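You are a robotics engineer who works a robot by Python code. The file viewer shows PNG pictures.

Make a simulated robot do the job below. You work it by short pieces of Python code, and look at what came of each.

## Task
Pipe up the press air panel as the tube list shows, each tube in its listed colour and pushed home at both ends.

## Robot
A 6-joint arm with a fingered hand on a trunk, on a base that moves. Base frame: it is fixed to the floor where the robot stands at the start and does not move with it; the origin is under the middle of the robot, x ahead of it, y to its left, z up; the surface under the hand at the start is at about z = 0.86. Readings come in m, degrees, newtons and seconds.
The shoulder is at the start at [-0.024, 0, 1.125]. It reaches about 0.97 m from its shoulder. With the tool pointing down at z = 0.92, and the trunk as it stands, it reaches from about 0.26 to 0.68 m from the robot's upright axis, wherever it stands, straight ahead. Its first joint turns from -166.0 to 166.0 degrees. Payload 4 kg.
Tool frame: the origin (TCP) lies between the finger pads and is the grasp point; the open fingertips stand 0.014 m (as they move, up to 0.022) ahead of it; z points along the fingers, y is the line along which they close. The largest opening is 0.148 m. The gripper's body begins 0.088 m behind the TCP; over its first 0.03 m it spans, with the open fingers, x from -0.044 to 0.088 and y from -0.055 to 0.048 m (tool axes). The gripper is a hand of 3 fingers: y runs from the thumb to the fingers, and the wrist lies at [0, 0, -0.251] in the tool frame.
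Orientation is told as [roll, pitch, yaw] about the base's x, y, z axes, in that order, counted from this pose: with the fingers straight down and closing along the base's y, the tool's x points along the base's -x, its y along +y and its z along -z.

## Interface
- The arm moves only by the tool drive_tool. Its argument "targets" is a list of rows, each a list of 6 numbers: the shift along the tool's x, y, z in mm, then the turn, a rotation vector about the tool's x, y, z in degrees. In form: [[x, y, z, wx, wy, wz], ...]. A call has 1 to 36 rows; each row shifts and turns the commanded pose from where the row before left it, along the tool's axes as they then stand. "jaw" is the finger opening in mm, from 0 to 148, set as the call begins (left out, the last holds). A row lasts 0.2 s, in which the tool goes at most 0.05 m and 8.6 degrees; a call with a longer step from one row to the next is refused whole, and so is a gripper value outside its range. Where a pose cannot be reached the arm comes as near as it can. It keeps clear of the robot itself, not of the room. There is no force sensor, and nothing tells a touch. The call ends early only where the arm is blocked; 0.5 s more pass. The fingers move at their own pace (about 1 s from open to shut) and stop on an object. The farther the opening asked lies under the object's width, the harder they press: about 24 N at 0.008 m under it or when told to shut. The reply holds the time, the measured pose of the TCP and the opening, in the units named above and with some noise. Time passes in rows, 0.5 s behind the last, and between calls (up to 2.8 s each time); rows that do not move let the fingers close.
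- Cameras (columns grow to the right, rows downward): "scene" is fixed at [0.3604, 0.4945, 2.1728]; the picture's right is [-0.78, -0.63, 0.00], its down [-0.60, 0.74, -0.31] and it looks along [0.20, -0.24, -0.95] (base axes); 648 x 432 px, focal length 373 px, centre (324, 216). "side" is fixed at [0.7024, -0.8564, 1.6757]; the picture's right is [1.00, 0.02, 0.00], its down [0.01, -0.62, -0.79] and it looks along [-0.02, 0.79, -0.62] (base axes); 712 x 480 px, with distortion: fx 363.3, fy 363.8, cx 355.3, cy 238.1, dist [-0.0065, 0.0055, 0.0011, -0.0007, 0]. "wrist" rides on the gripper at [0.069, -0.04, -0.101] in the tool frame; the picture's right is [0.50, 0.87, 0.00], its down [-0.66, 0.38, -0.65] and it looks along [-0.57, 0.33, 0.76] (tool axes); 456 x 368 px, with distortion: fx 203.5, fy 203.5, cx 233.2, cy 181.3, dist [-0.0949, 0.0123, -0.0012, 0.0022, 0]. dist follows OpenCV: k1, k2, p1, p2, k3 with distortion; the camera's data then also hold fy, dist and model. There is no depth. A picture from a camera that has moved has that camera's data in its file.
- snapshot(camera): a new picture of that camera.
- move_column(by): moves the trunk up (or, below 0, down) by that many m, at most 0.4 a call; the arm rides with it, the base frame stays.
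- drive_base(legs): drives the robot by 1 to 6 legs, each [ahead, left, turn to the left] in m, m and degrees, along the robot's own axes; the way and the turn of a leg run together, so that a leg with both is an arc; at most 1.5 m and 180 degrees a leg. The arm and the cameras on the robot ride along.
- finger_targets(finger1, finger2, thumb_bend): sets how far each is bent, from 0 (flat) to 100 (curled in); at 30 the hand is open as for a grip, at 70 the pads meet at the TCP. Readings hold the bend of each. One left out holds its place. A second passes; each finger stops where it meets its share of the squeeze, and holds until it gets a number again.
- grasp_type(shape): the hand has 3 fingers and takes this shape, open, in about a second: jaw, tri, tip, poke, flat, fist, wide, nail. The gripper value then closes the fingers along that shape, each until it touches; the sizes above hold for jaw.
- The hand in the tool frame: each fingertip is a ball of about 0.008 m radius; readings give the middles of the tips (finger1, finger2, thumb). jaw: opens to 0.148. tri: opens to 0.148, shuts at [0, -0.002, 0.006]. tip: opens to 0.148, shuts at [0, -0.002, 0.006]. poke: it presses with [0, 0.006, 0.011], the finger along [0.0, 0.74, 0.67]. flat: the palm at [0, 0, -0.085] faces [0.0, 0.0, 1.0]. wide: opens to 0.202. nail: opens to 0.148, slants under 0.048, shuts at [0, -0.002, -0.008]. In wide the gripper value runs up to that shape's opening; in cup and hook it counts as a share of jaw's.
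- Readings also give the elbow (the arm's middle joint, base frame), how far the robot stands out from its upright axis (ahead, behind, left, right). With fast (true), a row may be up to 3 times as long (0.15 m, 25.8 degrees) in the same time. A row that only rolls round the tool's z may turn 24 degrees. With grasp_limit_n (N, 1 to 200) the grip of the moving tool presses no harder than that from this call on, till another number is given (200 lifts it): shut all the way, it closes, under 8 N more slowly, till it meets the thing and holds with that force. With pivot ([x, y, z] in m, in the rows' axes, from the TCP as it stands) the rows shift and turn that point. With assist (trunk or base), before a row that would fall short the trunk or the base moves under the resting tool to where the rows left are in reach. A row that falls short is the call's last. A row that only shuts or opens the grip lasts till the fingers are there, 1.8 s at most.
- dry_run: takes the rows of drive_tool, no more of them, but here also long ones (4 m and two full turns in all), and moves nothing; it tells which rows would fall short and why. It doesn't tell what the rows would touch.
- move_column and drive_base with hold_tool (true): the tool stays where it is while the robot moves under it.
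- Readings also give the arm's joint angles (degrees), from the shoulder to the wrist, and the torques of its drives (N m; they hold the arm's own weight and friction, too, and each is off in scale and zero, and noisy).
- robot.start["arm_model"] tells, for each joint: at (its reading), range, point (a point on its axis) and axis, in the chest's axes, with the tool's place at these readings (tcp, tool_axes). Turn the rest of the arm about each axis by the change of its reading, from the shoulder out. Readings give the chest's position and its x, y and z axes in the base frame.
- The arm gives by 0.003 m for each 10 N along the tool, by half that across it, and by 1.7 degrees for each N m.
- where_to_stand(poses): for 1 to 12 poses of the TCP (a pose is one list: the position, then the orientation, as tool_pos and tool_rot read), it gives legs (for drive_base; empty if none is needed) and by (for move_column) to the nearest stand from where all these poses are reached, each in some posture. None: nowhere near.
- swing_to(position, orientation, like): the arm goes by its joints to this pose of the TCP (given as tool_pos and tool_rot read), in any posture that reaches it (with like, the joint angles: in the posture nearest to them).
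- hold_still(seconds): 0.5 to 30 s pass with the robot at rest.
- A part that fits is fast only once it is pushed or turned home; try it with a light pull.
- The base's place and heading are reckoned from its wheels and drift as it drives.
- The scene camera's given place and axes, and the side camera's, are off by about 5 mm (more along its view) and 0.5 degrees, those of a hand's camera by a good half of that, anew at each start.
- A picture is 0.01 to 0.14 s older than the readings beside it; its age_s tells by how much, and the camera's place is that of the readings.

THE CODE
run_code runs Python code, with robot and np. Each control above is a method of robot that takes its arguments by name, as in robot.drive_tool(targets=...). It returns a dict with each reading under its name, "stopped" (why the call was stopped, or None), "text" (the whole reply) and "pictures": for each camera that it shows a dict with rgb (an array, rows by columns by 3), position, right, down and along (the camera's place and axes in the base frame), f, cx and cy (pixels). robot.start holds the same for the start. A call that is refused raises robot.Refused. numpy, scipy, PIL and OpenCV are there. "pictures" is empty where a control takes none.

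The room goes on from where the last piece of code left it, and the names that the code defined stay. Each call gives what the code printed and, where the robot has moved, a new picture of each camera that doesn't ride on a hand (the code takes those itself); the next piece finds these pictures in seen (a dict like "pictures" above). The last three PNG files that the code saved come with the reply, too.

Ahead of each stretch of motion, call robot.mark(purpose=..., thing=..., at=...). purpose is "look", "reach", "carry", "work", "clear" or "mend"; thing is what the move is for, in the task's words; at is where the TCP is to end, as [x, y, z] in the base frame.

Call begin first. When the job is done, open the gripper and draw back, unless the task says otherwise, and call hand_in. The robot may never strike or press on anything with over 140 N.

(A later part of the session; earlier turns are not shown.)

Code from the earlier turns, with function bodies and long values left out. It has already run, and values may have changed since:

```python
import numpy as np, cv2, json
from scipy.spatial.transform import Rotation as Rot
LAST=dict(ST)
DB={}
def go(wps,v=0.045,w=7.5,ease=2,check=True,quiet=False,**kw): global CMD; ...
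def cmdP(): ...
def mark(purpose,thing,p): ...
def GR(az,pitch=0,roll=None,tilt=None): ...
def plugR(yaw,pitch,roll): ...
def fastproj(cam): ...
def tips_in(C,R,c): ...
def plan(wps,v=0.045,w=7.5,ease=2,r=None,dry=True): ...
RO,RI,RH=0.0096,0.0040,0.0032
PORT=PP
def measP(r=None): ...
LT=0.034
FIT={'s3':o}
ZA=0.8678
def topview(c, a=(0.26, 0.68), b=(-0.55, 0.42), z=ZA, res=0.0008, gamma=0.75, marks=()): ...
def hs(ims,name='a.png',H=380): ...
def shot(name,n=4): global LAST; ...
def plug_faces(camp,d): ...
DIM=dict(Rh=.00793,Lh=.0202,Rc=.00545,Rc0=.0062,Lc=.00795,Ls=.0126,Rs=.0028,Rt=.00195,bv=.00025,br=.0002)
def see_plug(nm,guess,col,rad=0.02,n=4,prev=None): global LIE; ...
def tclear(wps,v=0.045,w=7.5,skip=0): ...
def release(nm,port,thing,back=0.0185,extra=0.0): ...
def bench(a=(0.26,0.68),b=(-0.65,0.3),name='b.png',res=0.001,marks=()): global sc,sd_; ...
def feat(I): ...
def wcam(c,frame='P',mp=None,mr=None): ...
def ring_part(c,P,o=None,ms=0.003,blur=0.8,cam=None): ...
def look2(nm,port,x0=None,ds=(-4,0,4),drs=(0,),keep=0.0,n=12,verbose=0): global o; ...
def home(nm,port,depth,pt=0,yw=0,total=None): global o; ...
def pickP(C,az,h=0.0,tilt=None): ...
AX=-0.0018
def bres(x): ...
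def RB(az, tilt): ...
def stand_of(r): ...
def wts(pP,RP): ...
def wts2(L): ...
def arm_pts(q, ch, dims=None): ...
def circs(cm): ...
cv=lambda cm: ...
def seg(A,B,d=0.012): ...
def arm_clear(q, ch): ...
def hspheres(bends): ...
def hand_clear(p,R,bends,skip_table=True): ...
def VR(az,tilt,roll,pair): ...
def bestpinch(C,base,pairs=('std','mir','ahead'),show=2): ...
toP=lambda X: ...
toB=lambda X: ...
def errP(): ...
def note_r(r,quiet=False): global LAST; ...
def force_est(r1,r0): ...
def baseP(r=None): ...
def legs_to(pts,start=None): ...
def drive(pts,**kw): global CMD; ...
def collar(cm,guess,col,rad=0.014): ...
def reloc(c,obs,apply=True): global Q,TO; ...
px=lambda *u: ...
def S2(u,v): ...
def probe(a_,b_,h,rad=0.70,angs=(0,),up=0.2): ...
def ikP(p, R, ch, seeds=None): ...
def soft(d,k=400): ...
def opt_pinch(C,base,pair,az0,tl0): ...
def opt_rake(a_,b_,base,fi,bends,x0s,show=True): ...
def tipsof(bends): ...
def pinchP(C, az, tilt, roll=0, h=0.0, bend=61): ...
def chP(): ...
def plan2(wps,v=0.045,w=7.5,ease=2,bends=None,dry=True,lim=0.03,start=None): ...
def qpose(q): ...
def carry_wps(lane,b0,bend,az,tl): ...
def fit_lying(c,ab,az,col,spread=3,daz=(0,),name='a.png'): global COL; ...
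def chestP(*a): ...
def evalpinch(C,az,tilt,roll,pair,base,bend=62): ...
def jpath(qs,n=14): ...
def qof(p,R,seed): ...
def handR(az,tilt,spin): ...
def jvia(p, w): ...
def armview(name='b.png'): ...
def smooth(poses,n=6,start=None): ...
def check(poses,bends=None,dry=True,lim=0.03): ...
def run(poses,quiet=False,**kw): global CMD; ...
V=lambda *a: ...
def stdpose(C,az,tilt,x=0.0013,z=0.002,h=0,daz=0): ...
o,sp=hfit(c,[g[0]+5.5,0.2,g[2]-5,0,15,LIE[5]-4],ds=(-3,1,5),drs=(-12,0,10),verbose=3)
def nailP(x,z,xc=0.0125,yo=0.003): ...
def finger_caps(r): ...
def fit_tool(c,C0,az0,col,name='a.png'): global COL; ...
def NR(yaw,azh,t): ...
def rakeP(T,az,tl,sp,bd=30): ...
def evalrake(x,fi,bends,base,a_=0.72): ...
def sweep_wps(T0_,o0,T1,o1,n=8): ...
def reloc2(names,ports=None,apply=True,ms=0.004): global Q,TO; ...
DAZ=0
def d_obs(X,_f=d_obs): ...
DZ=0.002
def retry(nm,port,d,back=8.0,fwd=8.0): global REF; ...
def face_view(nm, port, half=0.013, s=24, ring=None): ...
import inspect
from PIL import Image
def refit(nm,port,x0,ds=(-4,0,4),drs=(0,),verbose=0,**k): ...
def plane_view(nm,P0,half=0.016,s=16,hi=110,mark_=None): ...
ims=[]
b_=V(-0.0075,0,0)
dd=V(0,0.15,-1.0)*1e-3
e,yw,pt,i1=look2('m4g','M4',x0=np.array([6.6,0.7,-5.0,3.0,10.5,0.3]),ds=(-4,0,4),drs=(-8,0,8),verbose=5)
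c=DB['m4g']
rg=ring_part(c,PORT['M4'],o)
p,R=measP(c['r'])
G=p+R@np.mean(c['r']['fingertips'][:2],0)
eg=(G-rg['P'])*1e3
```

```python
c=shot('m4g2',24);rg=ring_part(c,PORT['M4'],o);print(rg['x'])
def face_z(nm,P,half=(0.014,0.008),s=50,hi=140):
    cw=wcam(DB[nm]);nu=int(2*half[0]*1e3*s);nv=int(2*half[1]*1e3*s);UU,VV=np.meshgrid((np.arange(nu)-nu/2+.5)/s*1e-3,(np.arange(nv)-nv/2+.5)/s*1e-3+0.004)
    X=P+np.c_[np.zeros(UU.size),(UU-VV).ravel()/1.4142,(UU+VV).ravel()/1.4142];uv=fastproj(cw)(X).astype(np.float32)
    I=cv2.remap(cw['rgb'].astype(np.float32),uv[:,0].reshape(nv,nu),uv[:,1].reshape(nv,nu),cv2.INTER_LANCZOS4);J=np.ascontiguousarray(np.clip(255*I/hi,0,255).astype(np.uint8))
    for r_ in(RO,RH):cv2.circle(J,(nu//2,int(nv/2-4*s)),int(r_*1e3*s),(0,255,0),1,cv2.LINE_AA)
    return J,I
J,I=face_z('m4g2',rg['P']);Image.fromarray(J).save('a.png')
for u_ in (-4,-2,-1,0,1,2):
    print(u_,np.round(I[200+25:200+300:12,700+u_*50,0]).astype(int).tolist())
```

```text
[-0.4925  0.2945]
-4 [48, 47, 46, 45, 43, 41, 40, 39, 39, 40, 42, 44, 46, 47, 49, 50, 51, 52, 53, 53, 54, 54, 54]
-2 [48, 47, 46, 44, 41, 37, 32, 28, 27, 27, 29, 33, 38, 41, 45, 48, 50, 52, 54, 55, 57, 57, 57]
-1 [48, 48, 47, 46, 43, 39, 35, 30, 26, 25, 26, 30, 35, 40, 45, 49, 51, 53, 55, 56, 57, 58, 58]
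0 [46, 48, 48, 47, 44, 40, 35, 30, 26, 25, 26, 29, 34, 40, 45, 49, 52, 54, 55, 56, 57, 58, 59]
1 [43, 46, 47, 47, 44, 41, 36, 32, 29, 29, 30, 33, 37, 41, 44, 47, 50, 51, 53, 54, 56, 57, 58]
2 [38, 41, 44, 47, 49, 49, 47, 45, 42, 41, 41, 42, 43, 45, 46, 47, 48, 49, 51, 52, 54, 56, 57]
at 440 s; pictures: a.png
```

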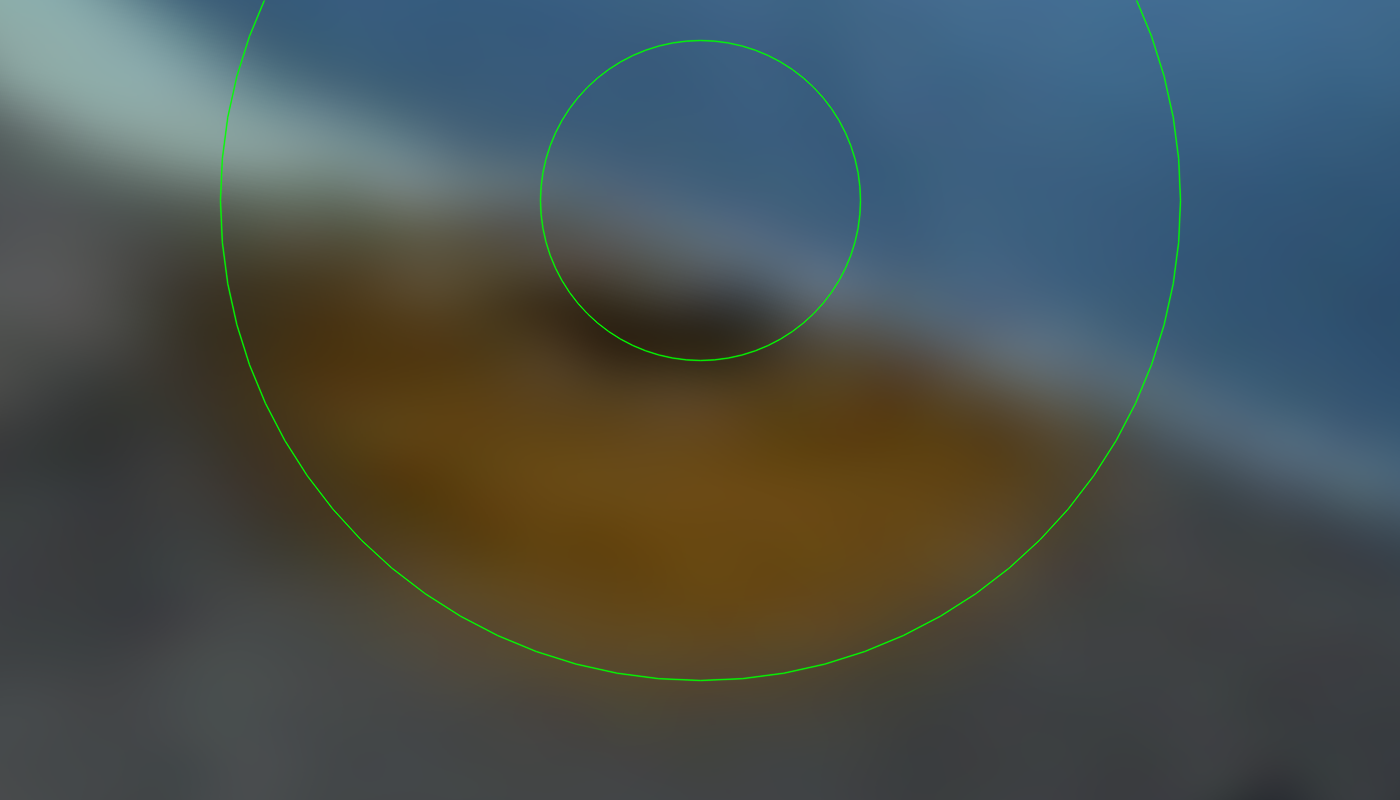

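```python
p,R=cmdP();du,dv=-0.2,0.8;dd=V(0.3,(du-dv)/1.414,(du+dv)/1.414)*1e-3
go([(p+dd,R)],v=0.0012,ease=1,quiet=True);REF=LAST
e,yw,pt,i1=look2('m4h','M4',x0=np.array([7,1.1,-5.1,1.5,9.8,-2]),ds=(-3,0,3),n=20)
c=DB['m4h'];rg=ring_part(c,PORT['M4'],o);p,R=measP(c['r']);G=p+R@np.mean(c['r']['fingertips'][:2],0);eg=(G-rg['P'])*1e3;print(np.round(eg,1),'u %.1f v %.1f'%((eg[1]+eg[2])/1.414,(eg[2]-eg[1])/1.414))
J,I=face_z('m4h',rg['P']);Image.fromarray(J).save('a.png');Image.fromarray(i1).save('b.png')
```

```text
m4h 0.38 [ 6.8  1.3 -4.9  1.1  9.8 -2.3] sp 6.4 pinch [-6.4  0.   6. ] ring [-0.6 -0.2] 81/34 | tip-ring [-1.6  0.7 -0.7] u -0.0 v -1.0 yaw -0.4 pitch 1.7 | tips [[11.5, 0.8, 0.6], [-9.1, 2.3, 0.4]] err [ 0.8  1.  -0.8]
[-42.1   1.    4.1] u 3.6 v 2.1
at 440 s; pictures: scene, side, a.png, b.png
```

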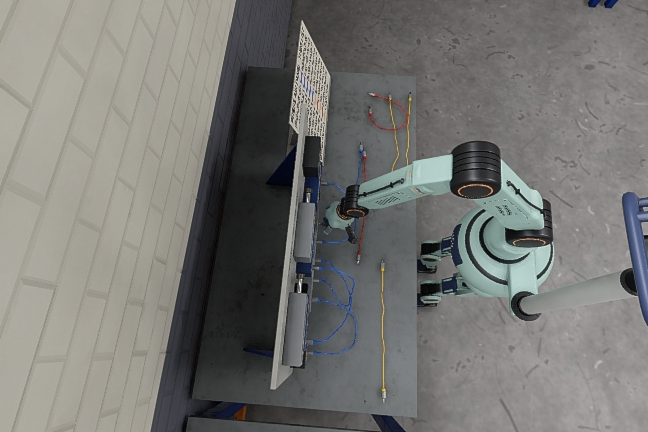

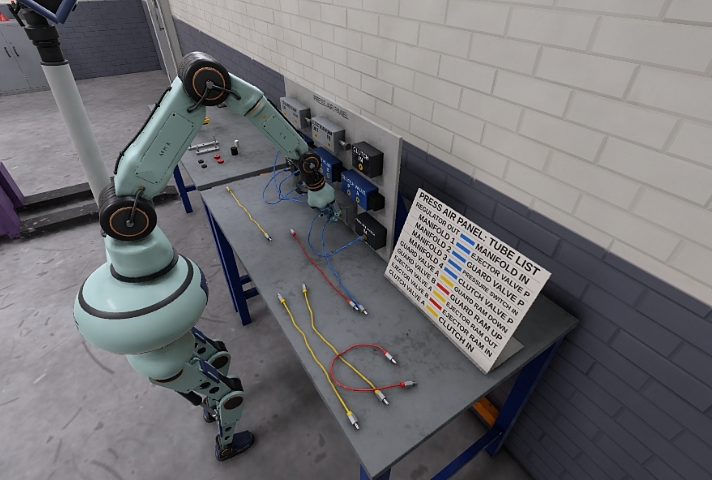

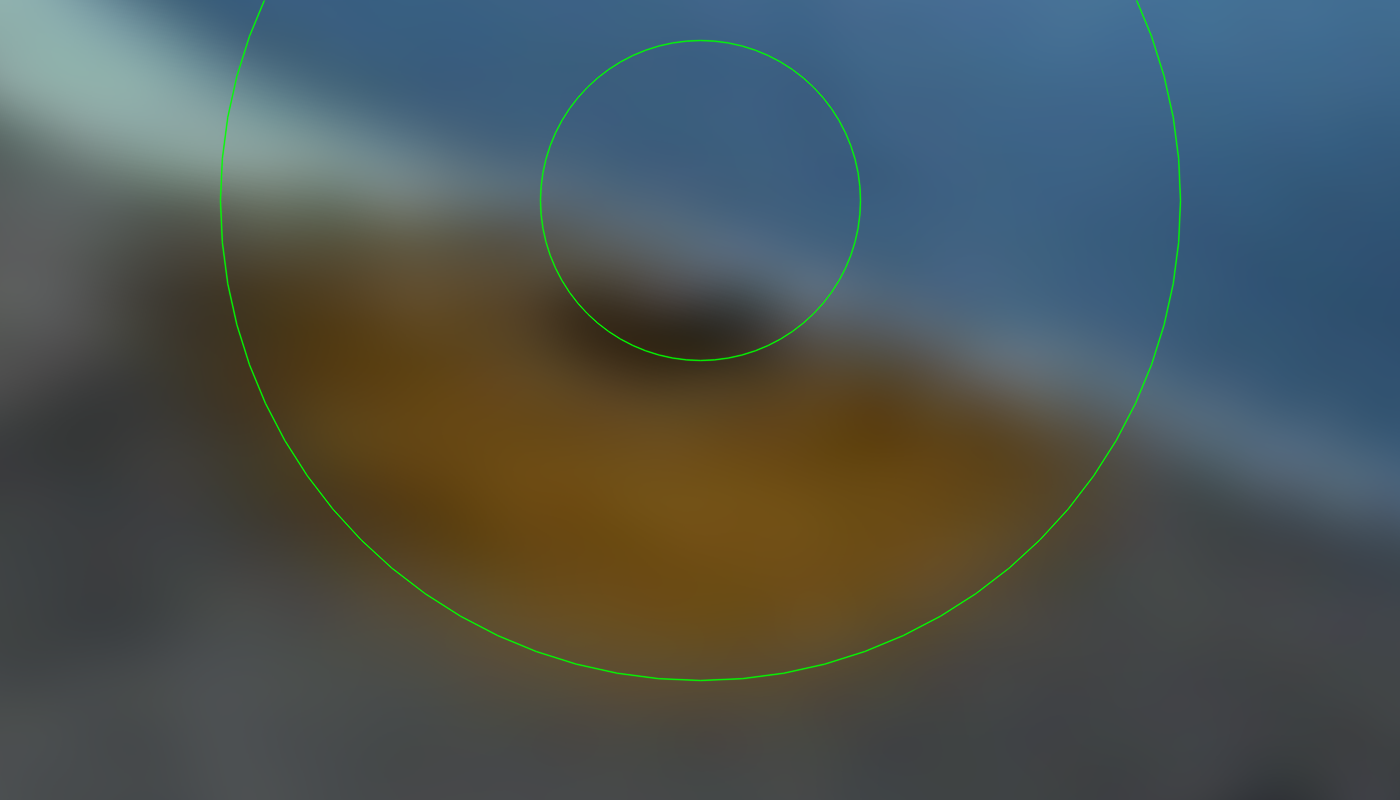

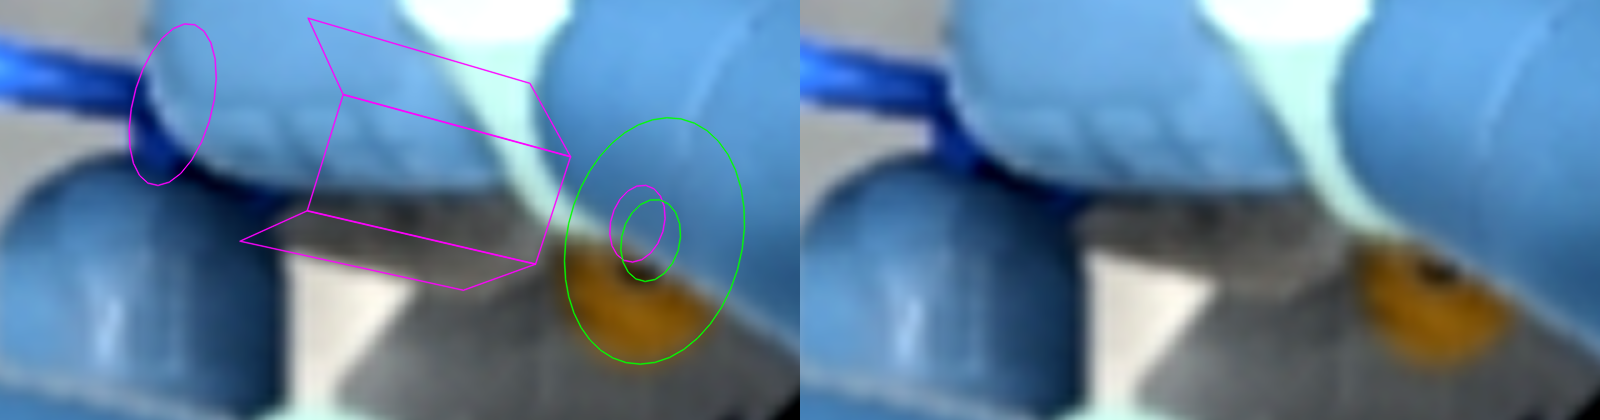

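```python
p,R=cmdP();print('cmd',np.round(p*1e3,2),'meas',np.round(measP()[0]*1e3,2))
cf=p+V(7.2,0.557,0.576)*1e-3;ce=cf-V(0,1.6,1.25)*1e-3;cc=ce-V(0,-1.1,0.05)*1e-3
for nm,cq in(('m4f',cf),('m4e',ce),('m4d',ce-[0.008,0,0]),('m4c',cc),('m4b',cc-[0.006,0,0])):
    pm,Rm=measP(DB[nm]['r']);print(nm,np.round((pm-cq)*1e3,1),np.round(Rot.from_matrix(Rm@R.T).as_rotvec(degrees=True),2))
print(np.round(Rot.from_matrix(measP()[1]@R.T).as_rotvec(degrees=True),2))
print(DB['m4h'].keys(),LAST.keys())
```

```text
cmd [ 587.4  -182.65  946.86] meas [ 588.2  -181.66  946.1 ]
m4f [-1.7  0.2 -0.5] [-0.03  0.17  0.17]
m4e [-1.8  0.8 -0.3] [-0.05  0.15  0.2 ]
m4d [ 1.7  1.2 -0.2] [-0.05  0.    0.09]
m4c [-0.9  0.3  0.8] [-0.08  0.18  0.18]
m4b [ 1.1 -0.1 -0.5] [-0.04  0.09  0.11]
[-0.09  0.12  0.09]
dict_keys(['position', 'right', 'down', 'along', 'f', 'cx', 'cy', 'fy', 'dist', 'model', 'age_s', 'rgb', 'r', 'f1p', 'fd']) dict_keys(['stopped', 'text', 'time', 'tool_pos', 'tool_rot', 'opening', 'shape', 'bend', 'fingertips', 'joint angles', 'joint torques', 'elbow', "joints allow a turn about the tool's z of", 'trunk travel left (down, up)', 'robot x, y, heading', 'stands out', 'chest position', 'chest axes', 'cmd', 'raw'])
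at 440 s; pictures: none, as the robot has not moved
```

```python
def gpos(nm,port):
    c=DB[nm];rg=ring_part(c,PORT[port],o);p,R=measP(c['r']);G=p+R@np.mean(c['r']['fingertips'][:2],0);eg=(G-rg['P'])*1e3
    print('  G-ring',np.round(eg,1),'u %.1f v %.1f'%((eg[1]+eg[2])/1.414,(eg[2]-eg[1])/1.414),'TCP',np.round(p*1e3,2));return rg['P']
p,R=cmdP()
go([(p+V(0.6,-0.55,-0.15)*1e-3,R),(p+V(2.6,-0.55,-0.15)*1e-3,R)],v=0.003,ease=1,quiet=True);print('F',np.round(force_est(LAST,REF),1))
e,yw,pt,i1=look2('m4i','M4',x0=np.array([7,1.1,-5.1,1.5,9.8,-2]),ds=(-3,0,3),n=20)
Pr=gpos('m4i','M4');J,I=face_z('m4i',Pr);Image.fromarray(J[::2,::2]).save('a.png');Image.fromarray(i1).save('b.png')
```

```text
F [0.6 0.  0.2]
m4i 0.34 [ 6.6  1.4 -4.8  3.7 11.7 -3.1] sp 5.7 pinch [-6.8  0.3  6. ] ring [-0.5 -0.2] 78/26 | tip-ring [0.9 1.  0.2] u 0.9 v -0.6 yaw 2.2 pitch 3.6 | tips [[11.5, 0.8, 0.6], [-8.9, 0.6, 0.0]] err [ 0.9  0.3 -0.9]
  G-ring [-40.3  -0.3   3.7] u 2.4 v 2.8 TCP [ 590.95 -182.92  945.83]
at 441 s; pictures: scene, side, a.png, b.png
```

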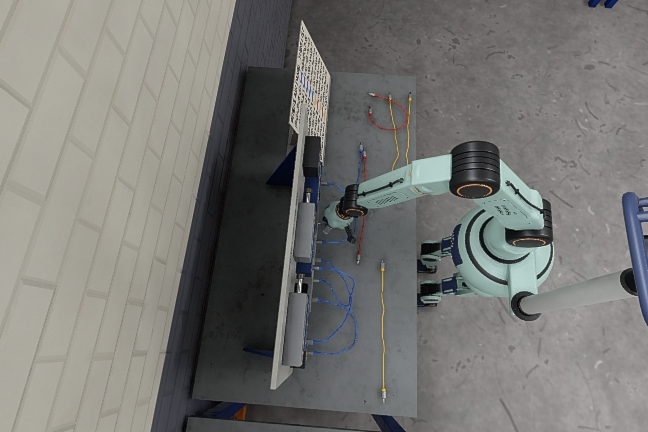

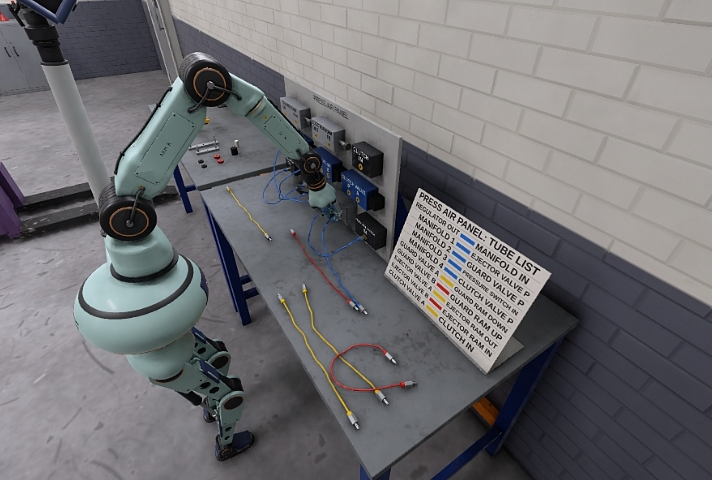

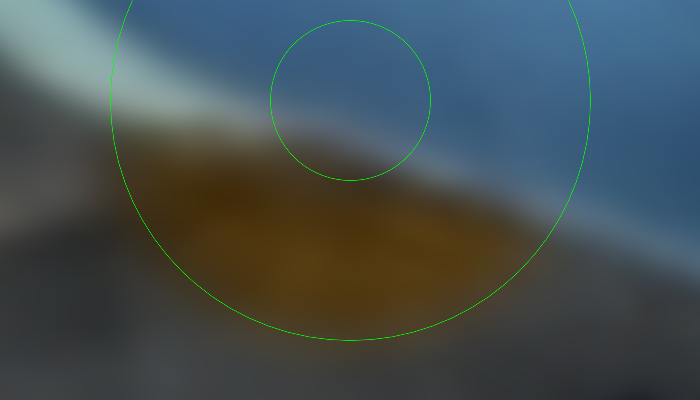

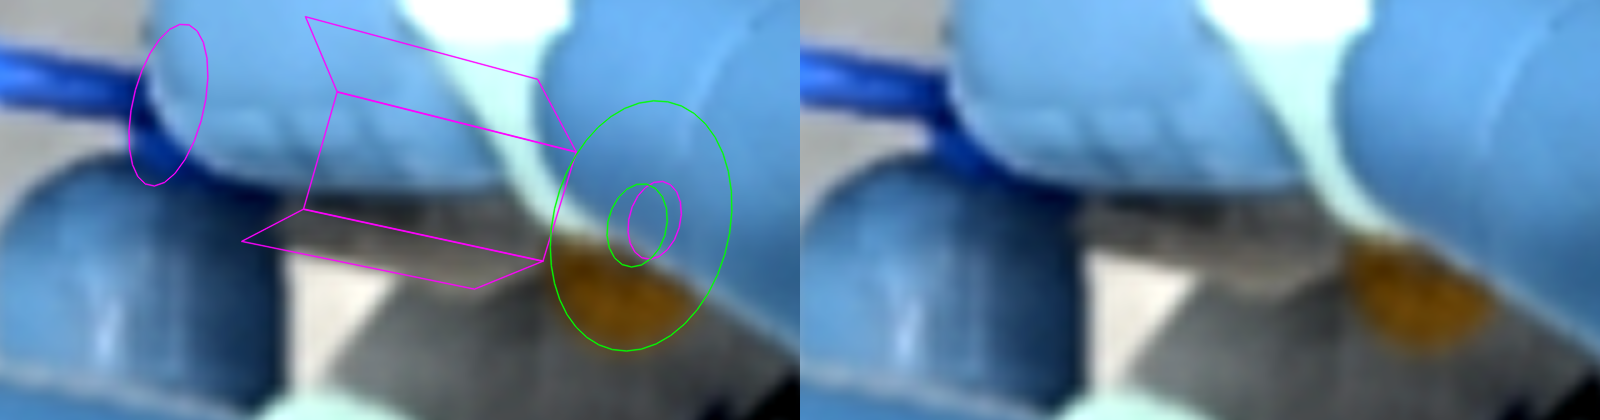

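```python
mark('work','blue tube 5 into MANIFOLD 4',cmdP()[0]+[0.005,0,0])
p,R=cmdP()
go([(p+V(4.8,0,0)*1e-3,R)],v=0.004,ease=1,quiet=True);print('F',np.round(force_est(LAST,REF),1))
e,yw,pt,i1=look2('m4j','M4',x0=np.array([5.5,1.1,-5.1,2.5,10.5,-2]),ds=(-3,0,3),n=12)
Pr=gpos('m4j','M4');J,I=face_z('m4j',Pr);Image.fromarray(J[::2,::2]).save('a.png');Image.fromarray(i1).save('b.png')
```

```text
F [3.8 0.6 1.6]
m4j 0.39 [ 5.3  1.5 -4.8  3.2 11.5 -2.1] sp 1.5 pinch [-5.9  0.1  6.4] ring [-0.5 -0.8] 69/24 | tip-ring [3.4 1.9 1. ] u 2.0 v -0.7 yaw 1.8 pitch 3.3 | tips [[11.4, 0.6, -0.1], [-8.9, 0.5, -0.8]] err [-0.   1.4 -0.7]
  G-ring [-36.8   0.8   5.1] u 4.2 v 3.0 TCP [ 594.79 -181.84  945.98]
at 442 s; pictures: scene, side, a.png, b.png
```

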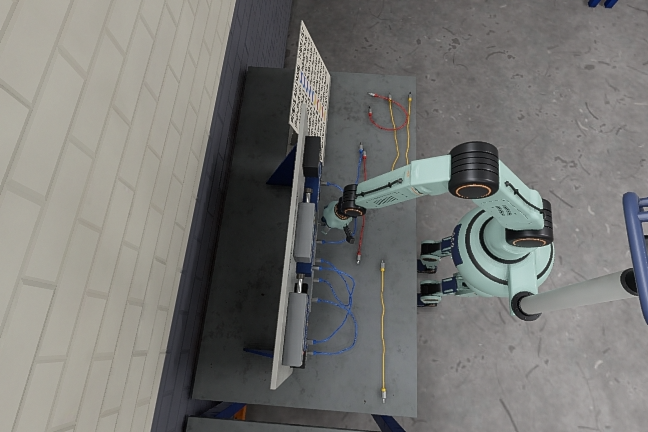

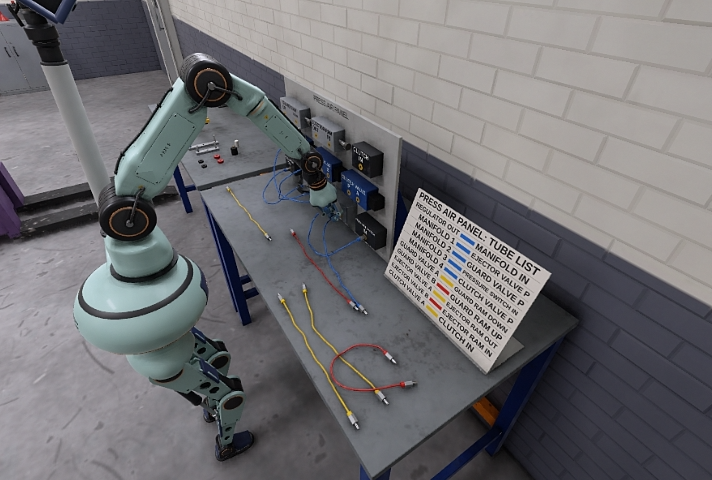

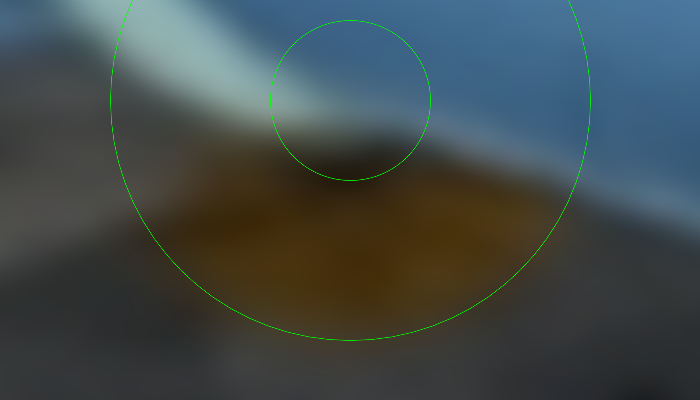

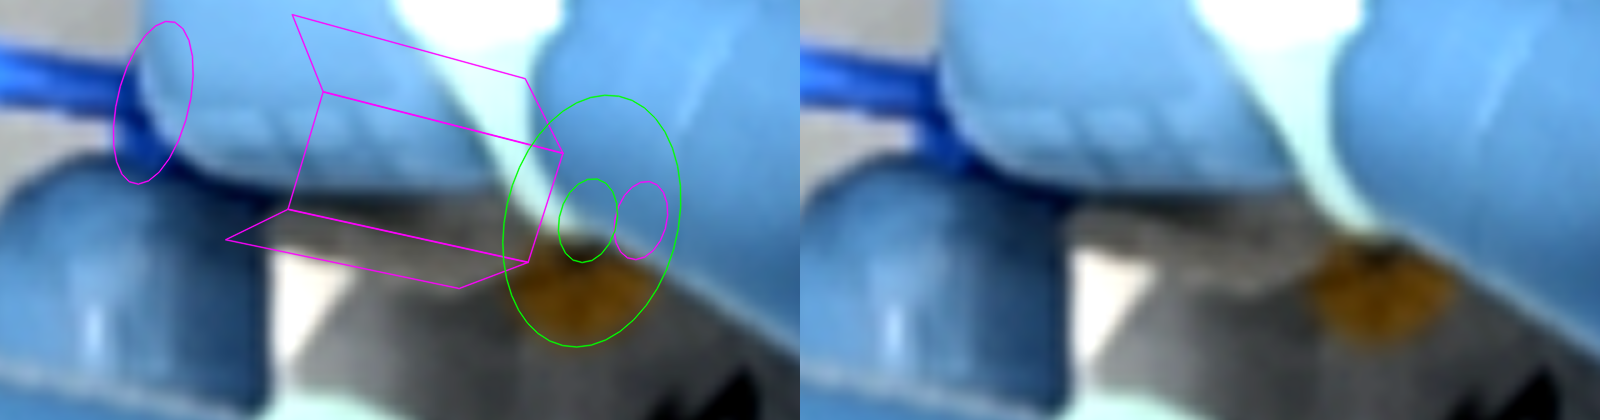

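```python
mark('work','blue tube 5 into MANIFOLD 4',cmdP()[0]+[0.02,0,0])
d=home('m4k','M4',3.6,pt=2,total=(26.5-3.6)*1e-3);print(d)
```

```text
F [16.1  0.  -1. ] lean 3.0
m4k fit 0.44 [-2.1  1.4 -5.9  1.3  4.8 -5.5] pinch [-6.3 -0.   6. ] ring [-0.8  0.2] | tip-port [13.1 -0.  -0. ] yaw 0.0 pitch -0.4 tips [[11.3, -6.3, -2.3], [-8.8, -6.1, -3.2]] err [-5.8  0.8  0.4]
13.1313376199228
at 443 s; pictures: scene, side, a.png
```

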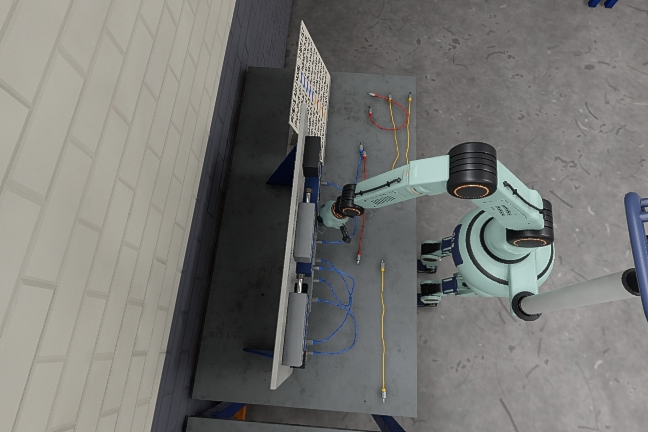

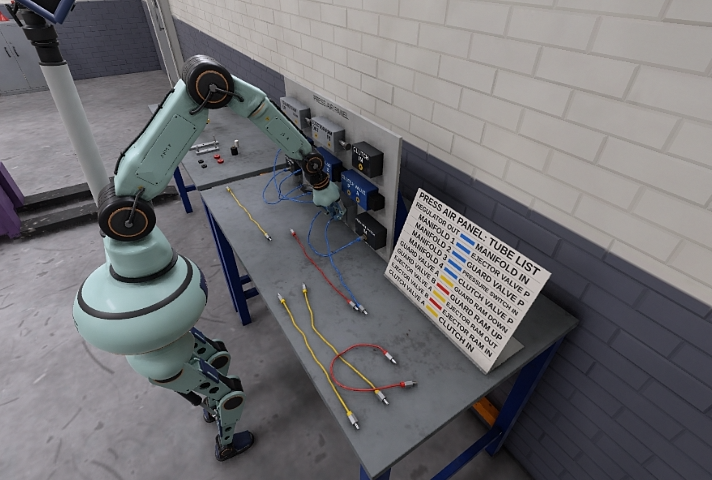

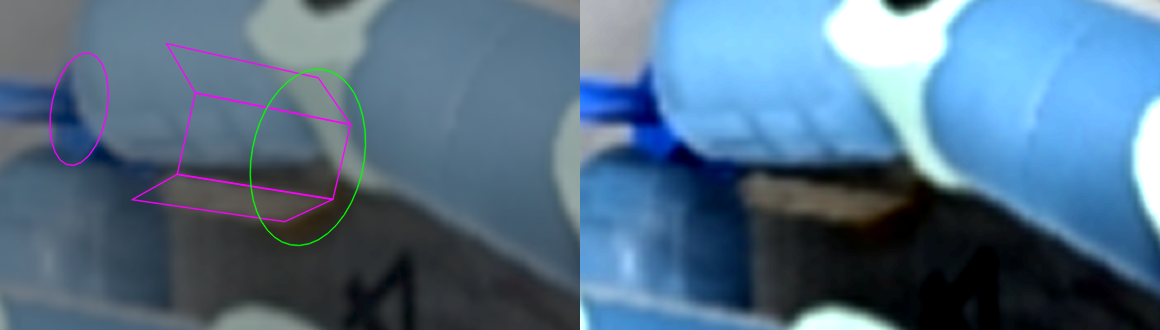

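```python
print(release('m4l','M4','blue tube 5 at MANIFOLD 4',back=0.019))
```

```text
F [-2.7 -0.9  0.3]
m4l fit 0.30 [ 9.1  1.3 -4.9  1.5  4.2 -4.1] pinch [-7.4  0.3  6.3] ring [-0.8 -0.9] | tip-port [13.4 -0.3 -0.8] yaw 0.2 pitch -0.7 tips [[11.1, 3.2, 0.4], [-8.3, 3.9, 0.4]] err [ 2.2  0.8 -0.4]
M4 seat: cost 0.34 gap 0.3 mm ring [-0.  -0.6] roll,yaw,pitch [-2.5  0.9  0.8]
True
at 446 s; pictures: scene, side, a.png
```

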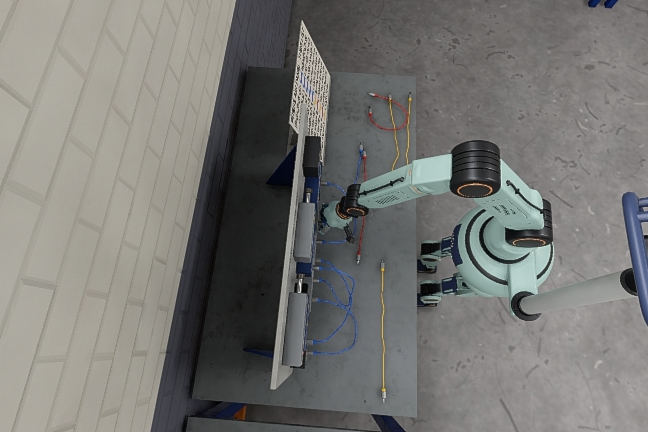

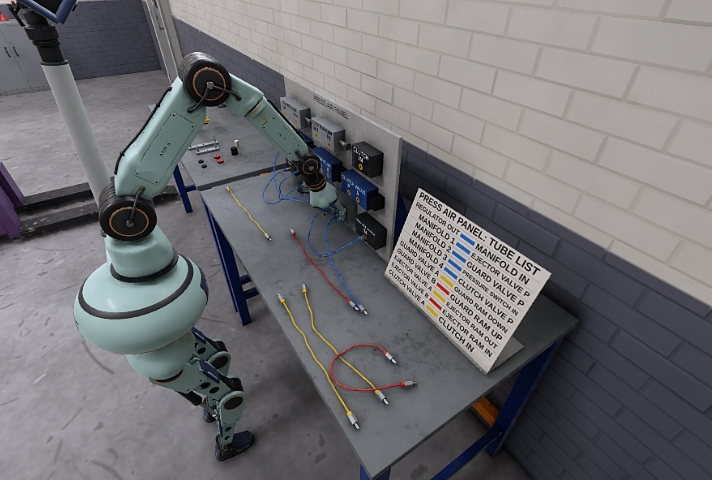

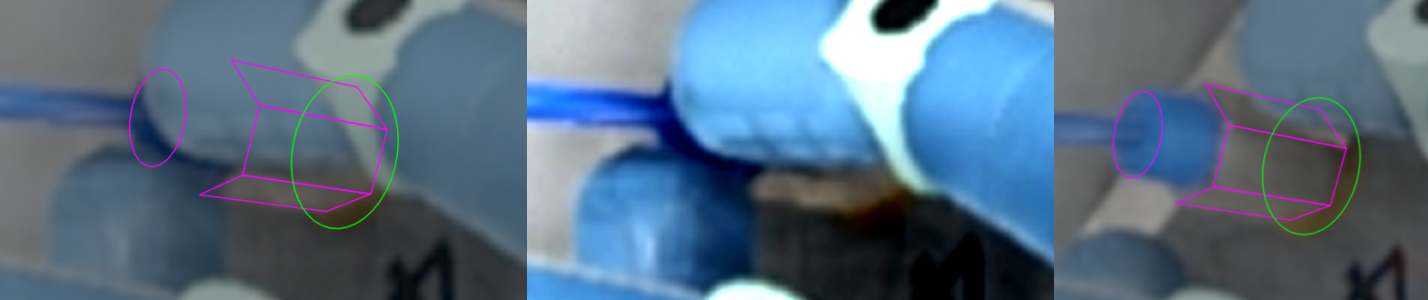

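```python
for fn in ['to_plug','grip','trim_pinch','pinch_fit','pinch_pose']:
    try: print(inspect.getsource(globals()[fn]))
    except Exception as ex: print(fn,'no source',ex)
bench(a=(0.26,0.68),b=(-0.87,0.05),res=0.0007)
```

```text
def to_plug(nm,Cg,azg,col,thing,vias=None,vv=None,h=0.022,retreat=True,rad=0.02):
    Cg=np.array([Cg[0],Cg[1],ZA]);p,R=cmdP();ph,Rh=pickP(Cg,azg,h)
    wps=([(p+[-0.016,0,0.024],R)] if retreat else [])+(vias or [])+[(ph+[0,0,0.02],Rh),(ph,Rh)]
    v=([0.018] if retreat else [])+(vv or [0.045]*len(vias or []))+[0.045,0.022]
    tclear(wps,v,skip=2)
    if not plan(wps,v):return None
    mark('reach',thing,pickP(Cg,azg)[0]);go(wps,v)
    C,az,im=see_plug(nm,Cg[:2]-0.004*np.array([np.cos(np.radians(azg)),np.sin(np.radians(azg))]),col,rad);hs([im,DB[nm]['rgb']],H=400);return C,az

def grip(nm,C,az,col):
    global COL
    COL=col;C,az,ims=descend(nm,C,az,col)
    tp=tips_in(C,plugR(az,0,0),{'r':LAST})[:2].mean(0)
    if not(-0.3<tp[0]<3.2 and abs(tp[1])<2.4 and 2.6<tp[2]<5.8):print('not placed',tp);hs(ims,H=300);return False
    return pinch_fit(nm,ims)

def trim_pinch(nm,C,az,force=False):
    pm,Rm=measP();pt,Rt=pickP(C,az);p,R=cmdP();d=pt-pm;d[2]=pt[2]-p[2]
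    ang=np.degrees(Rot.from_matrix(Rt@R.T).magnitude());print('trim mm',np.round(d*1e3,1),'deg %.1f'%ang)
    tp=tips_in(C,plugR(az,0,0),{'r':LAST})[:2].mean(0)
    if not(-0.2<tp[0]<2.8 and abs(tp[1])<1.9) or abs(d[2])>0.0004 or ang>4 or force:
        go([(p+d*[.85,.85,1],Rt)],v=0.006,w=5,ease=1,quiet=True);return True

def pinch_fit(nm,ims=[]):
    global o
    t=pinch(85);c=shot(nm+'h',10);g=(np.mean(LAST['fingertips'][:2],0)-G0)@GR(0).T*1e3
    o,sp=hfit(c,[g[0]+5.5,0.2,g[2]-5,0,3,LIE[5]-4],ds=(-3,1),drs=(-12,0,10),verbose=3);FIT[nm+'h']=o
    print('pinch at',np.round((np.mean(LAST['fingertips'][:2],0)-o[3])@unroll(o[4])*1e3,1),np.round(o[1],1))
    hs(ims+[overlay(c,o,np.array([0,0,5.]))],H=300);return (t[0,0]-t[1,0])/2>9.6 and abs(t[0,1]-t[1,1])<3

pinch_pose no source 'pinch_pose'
at 446 s; pictures: b.png
```

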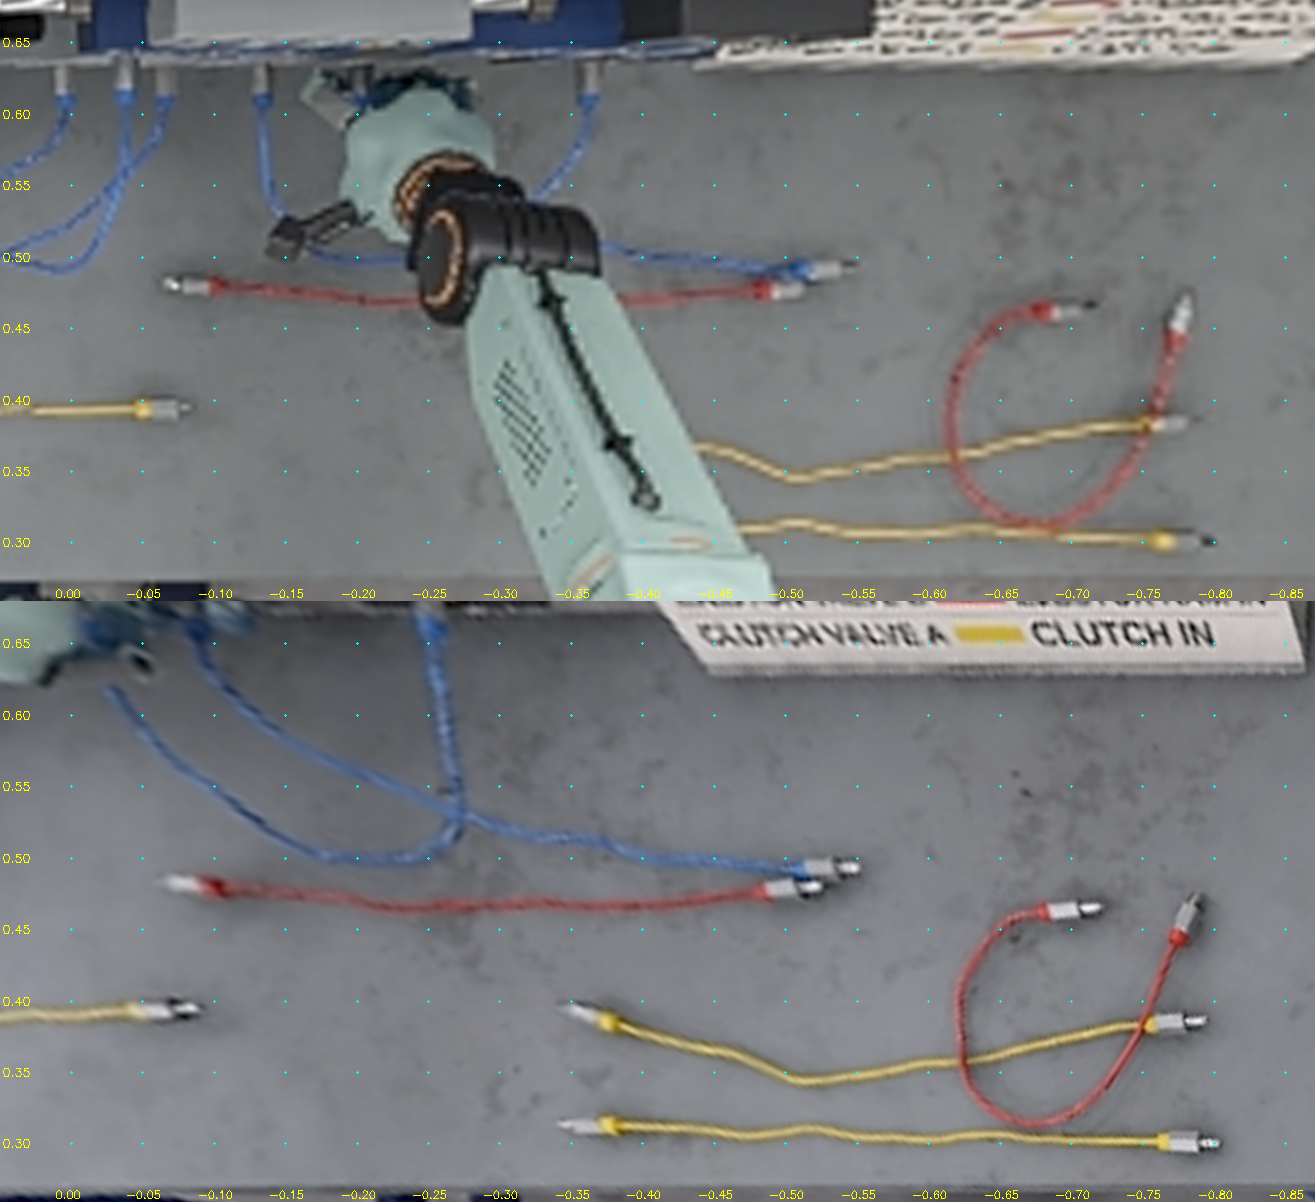

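```python
Cg=V(0.492,-0.536,ZA);p,R=cmdP();ph,Rh=pickP(Cg,-90,0.024)
wps=[(p+[-0.016,0,0.024],R),(V(0.535,-0.30,0.985),GR(-35)),(V(0.50,-0.47,0.945),GR(-80)),(ph+[0,0,0.02],Rh),(ph,Rh)];v=[0.018,0.04,0.05,0.045,0.022]
tclear(wps,v,skip=2);ok=plan(wps,v);print(ok)
```

```text
tubes {} of 17
n 17 maxerr 0.0 qmin [  2.  23.   0.  97. -48.  13.  -4.] qmax [ 29.  45.   0. 119.   3.  30.  99.] dq [ 3.  4.  0.  4. 11.  3. 16.]
clear mm: {'finger-man': (13, 0), 'hand-mid': (24, 0), 'finger-table': (26, 16)}
True
at 446 s; pictures: scene, side
```

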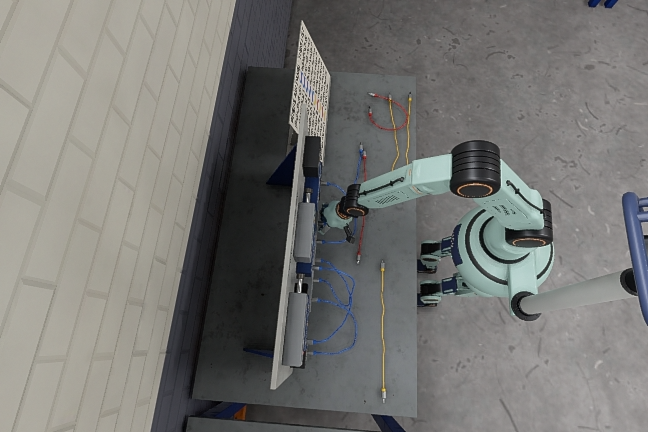

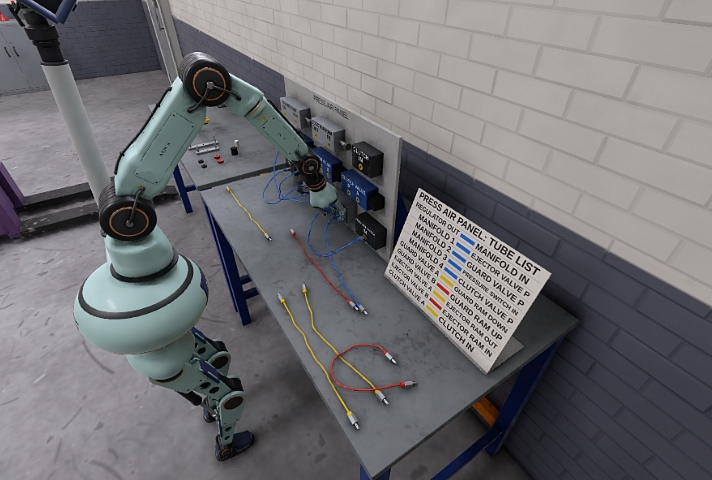

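```python
mark('reach','blue tube 5, other plug',pickP(V(0.5,-0.516,ZA),-90)[0]);go(wps,v)
c=shot('b5m',8);cw=wcam(c)
C,az,im=see_plug('b5m',(0.492,-0.512),'blue',0.012)
tv=topview(cw,a=(0.44,0.54),b=(-0.58,-0.45),res=0.00015)
Image.fromarray(tv).save('b.png');hs([im,DB['b5m']['rgb']],H=400)
```

```text
t 449.7 stop None P [ 0.4935 -0.5219  0.8932] err [ 1.5  1.6 -2.4] q [28.6, 44.6, 0.0, 97.3, -43.7, 28.6, 98.6]
b5m lie [ 489.6 -515.8  867.3  -84.4    0.7   41.5] cost 0.52 tips [[21.5, 23.1, 27.1], [20.0, -21.4, 26.2]] err [ 0.9  1.3 -1.5]
at 450 s; pictures: scene, side, b.png, a.png
```

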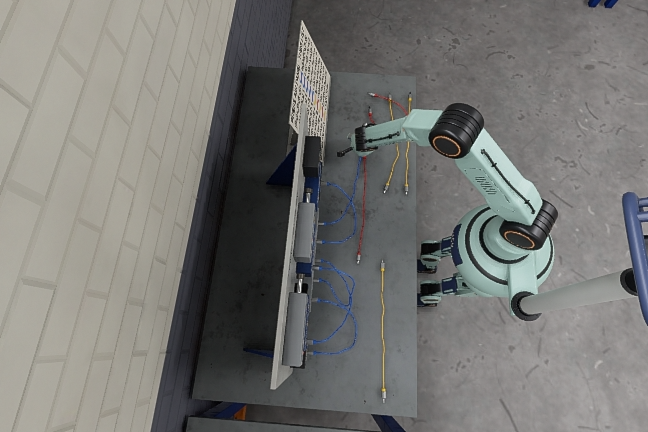

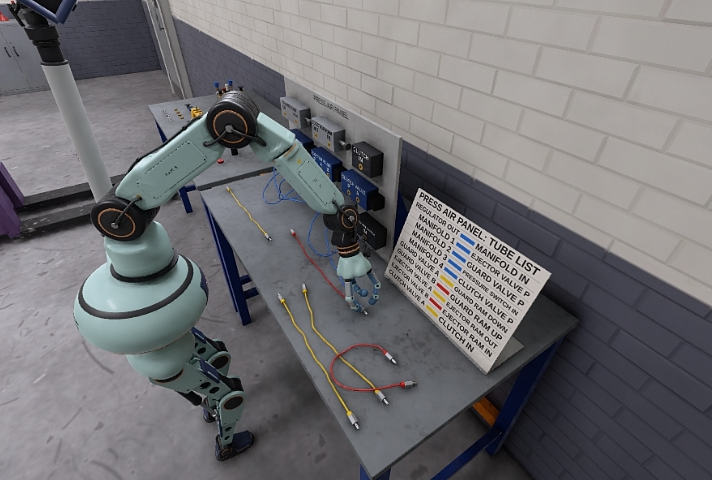

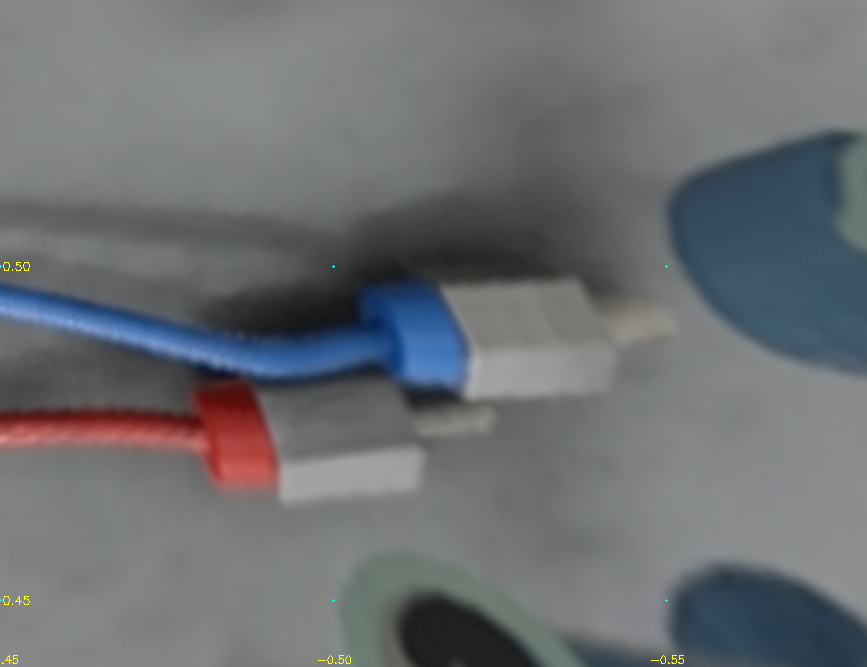

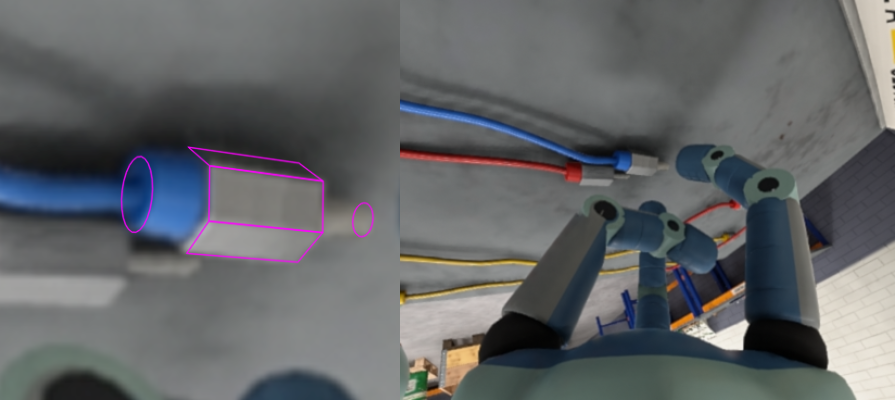

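```python
e=errP()*[1,1,0]
def PP(a,b,az,h=0):
    p,R=pickP(V(a,b,ZA),az,h);return p-e,R
wps=[PP(0.494,-0.531,-86,0.008),PP(0.494,-0.531,-86),PP(0.510,-0.5295,-85),PP(0.522,-0.519,-82)];v=[0.014,0.007,0.008,0.008]
if plan(wps,v):
    mark('reach','blue tube 5, other plug',wps[-1][0]);go(wps,v,ease=1)
    c=shot('b5n',8);cw=wcam(c);Image.fromarray(topview(cw,a=(0.45,0.56),b=(-0.58,-0.45),res=0.00015)).save('b.png')
    C,az,im=see_plug('b5n',(0.508,-0.510),'blue',0.022);hs([im,DB['b5n']['rgb']],H=400)
```

```text
n 9 maxerr 0.0 qmin [ 27.  45.   0.  96. -49.  25.  97.] qmax [ 29.  48.   0.  99. -45.  28. 100.] dq [1. 1. 0. 1. 2. 2. 1.]
clear mm: {'finger-table': (3, 4)}
t 451.7 stop None P [ 0.5204 -0.5077  0.872 ] err [1.1 0.2 0.4] q [26.5, 47.8, 0.0, 95.6, -47.0, 25.2, 96.8]
b5n lie [ 511.  -497.   867.6  -38.9   -2.   -30.8] cost 0.67 tips [[38.5, 5.2, 4.3], [10.2, -29.2, 3.4]] err [ 1.4  0.1 -0.3]
at 452 s; pictures: scene, side, b.png, a.png
```

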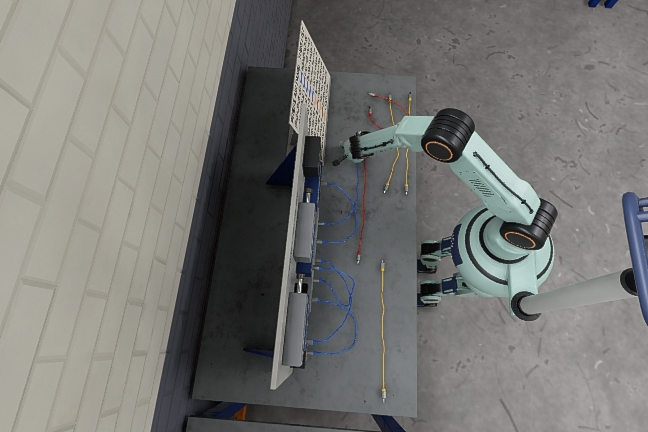

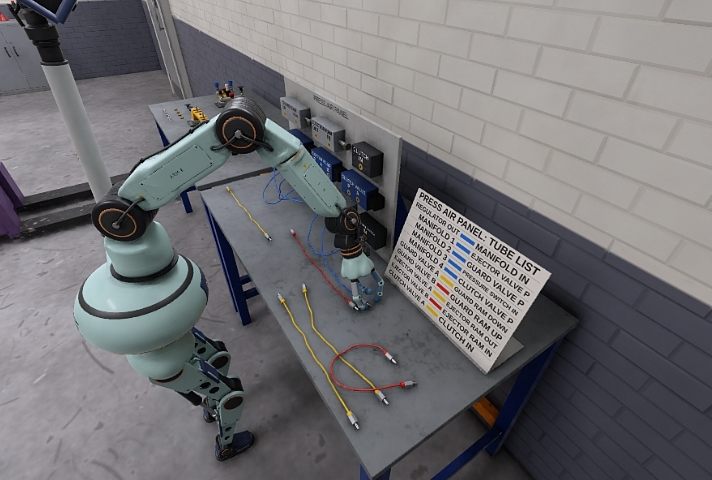

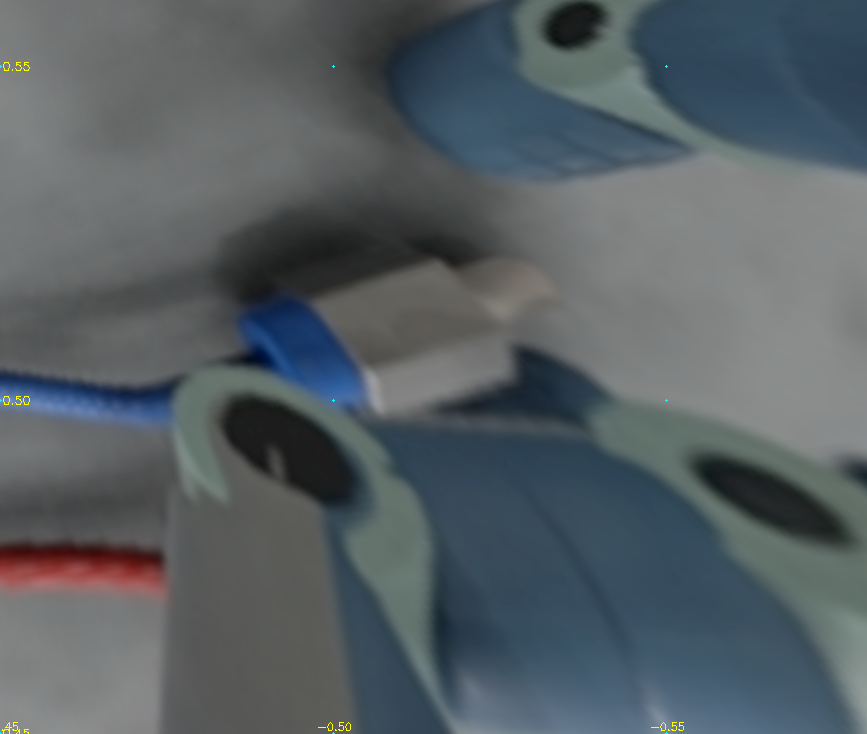

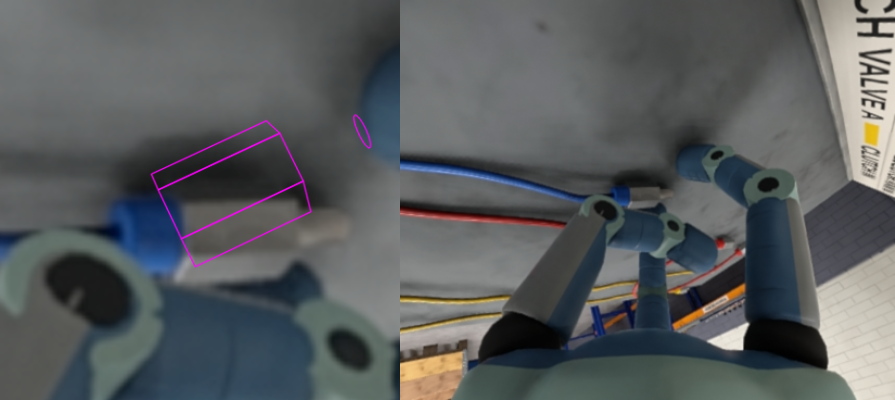

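```python
x,im=fit_lying(DB['b5n'],(0.506,-0.501),-68,'blue',spread=2,daz=(-4,4));print(DAZ,AX,DZ)
print(tips_in(V(x[0]/1e3,x[1]/1e3,ZA),plugR(x[3],0,0),DB['b5n']))
hs([im],H=400)
```

```text
[ 507.7 -498.3  867.6  -71.2    0.1  -24.1] 0.34
[ 507.6 -498.5  867.5  -71.2    0.2  -24.6] 0.34
[ 507.9 -498.1  867.9  -71.3    0.1   35.9] 0.34
0 -0.0018 0.002
[[ 29.4  28.7   4.3]
 [ 23.9 -15.5   3.4]
 [ 22.1   8.1  49.7]]
at 452 s; pictures: a.png
```

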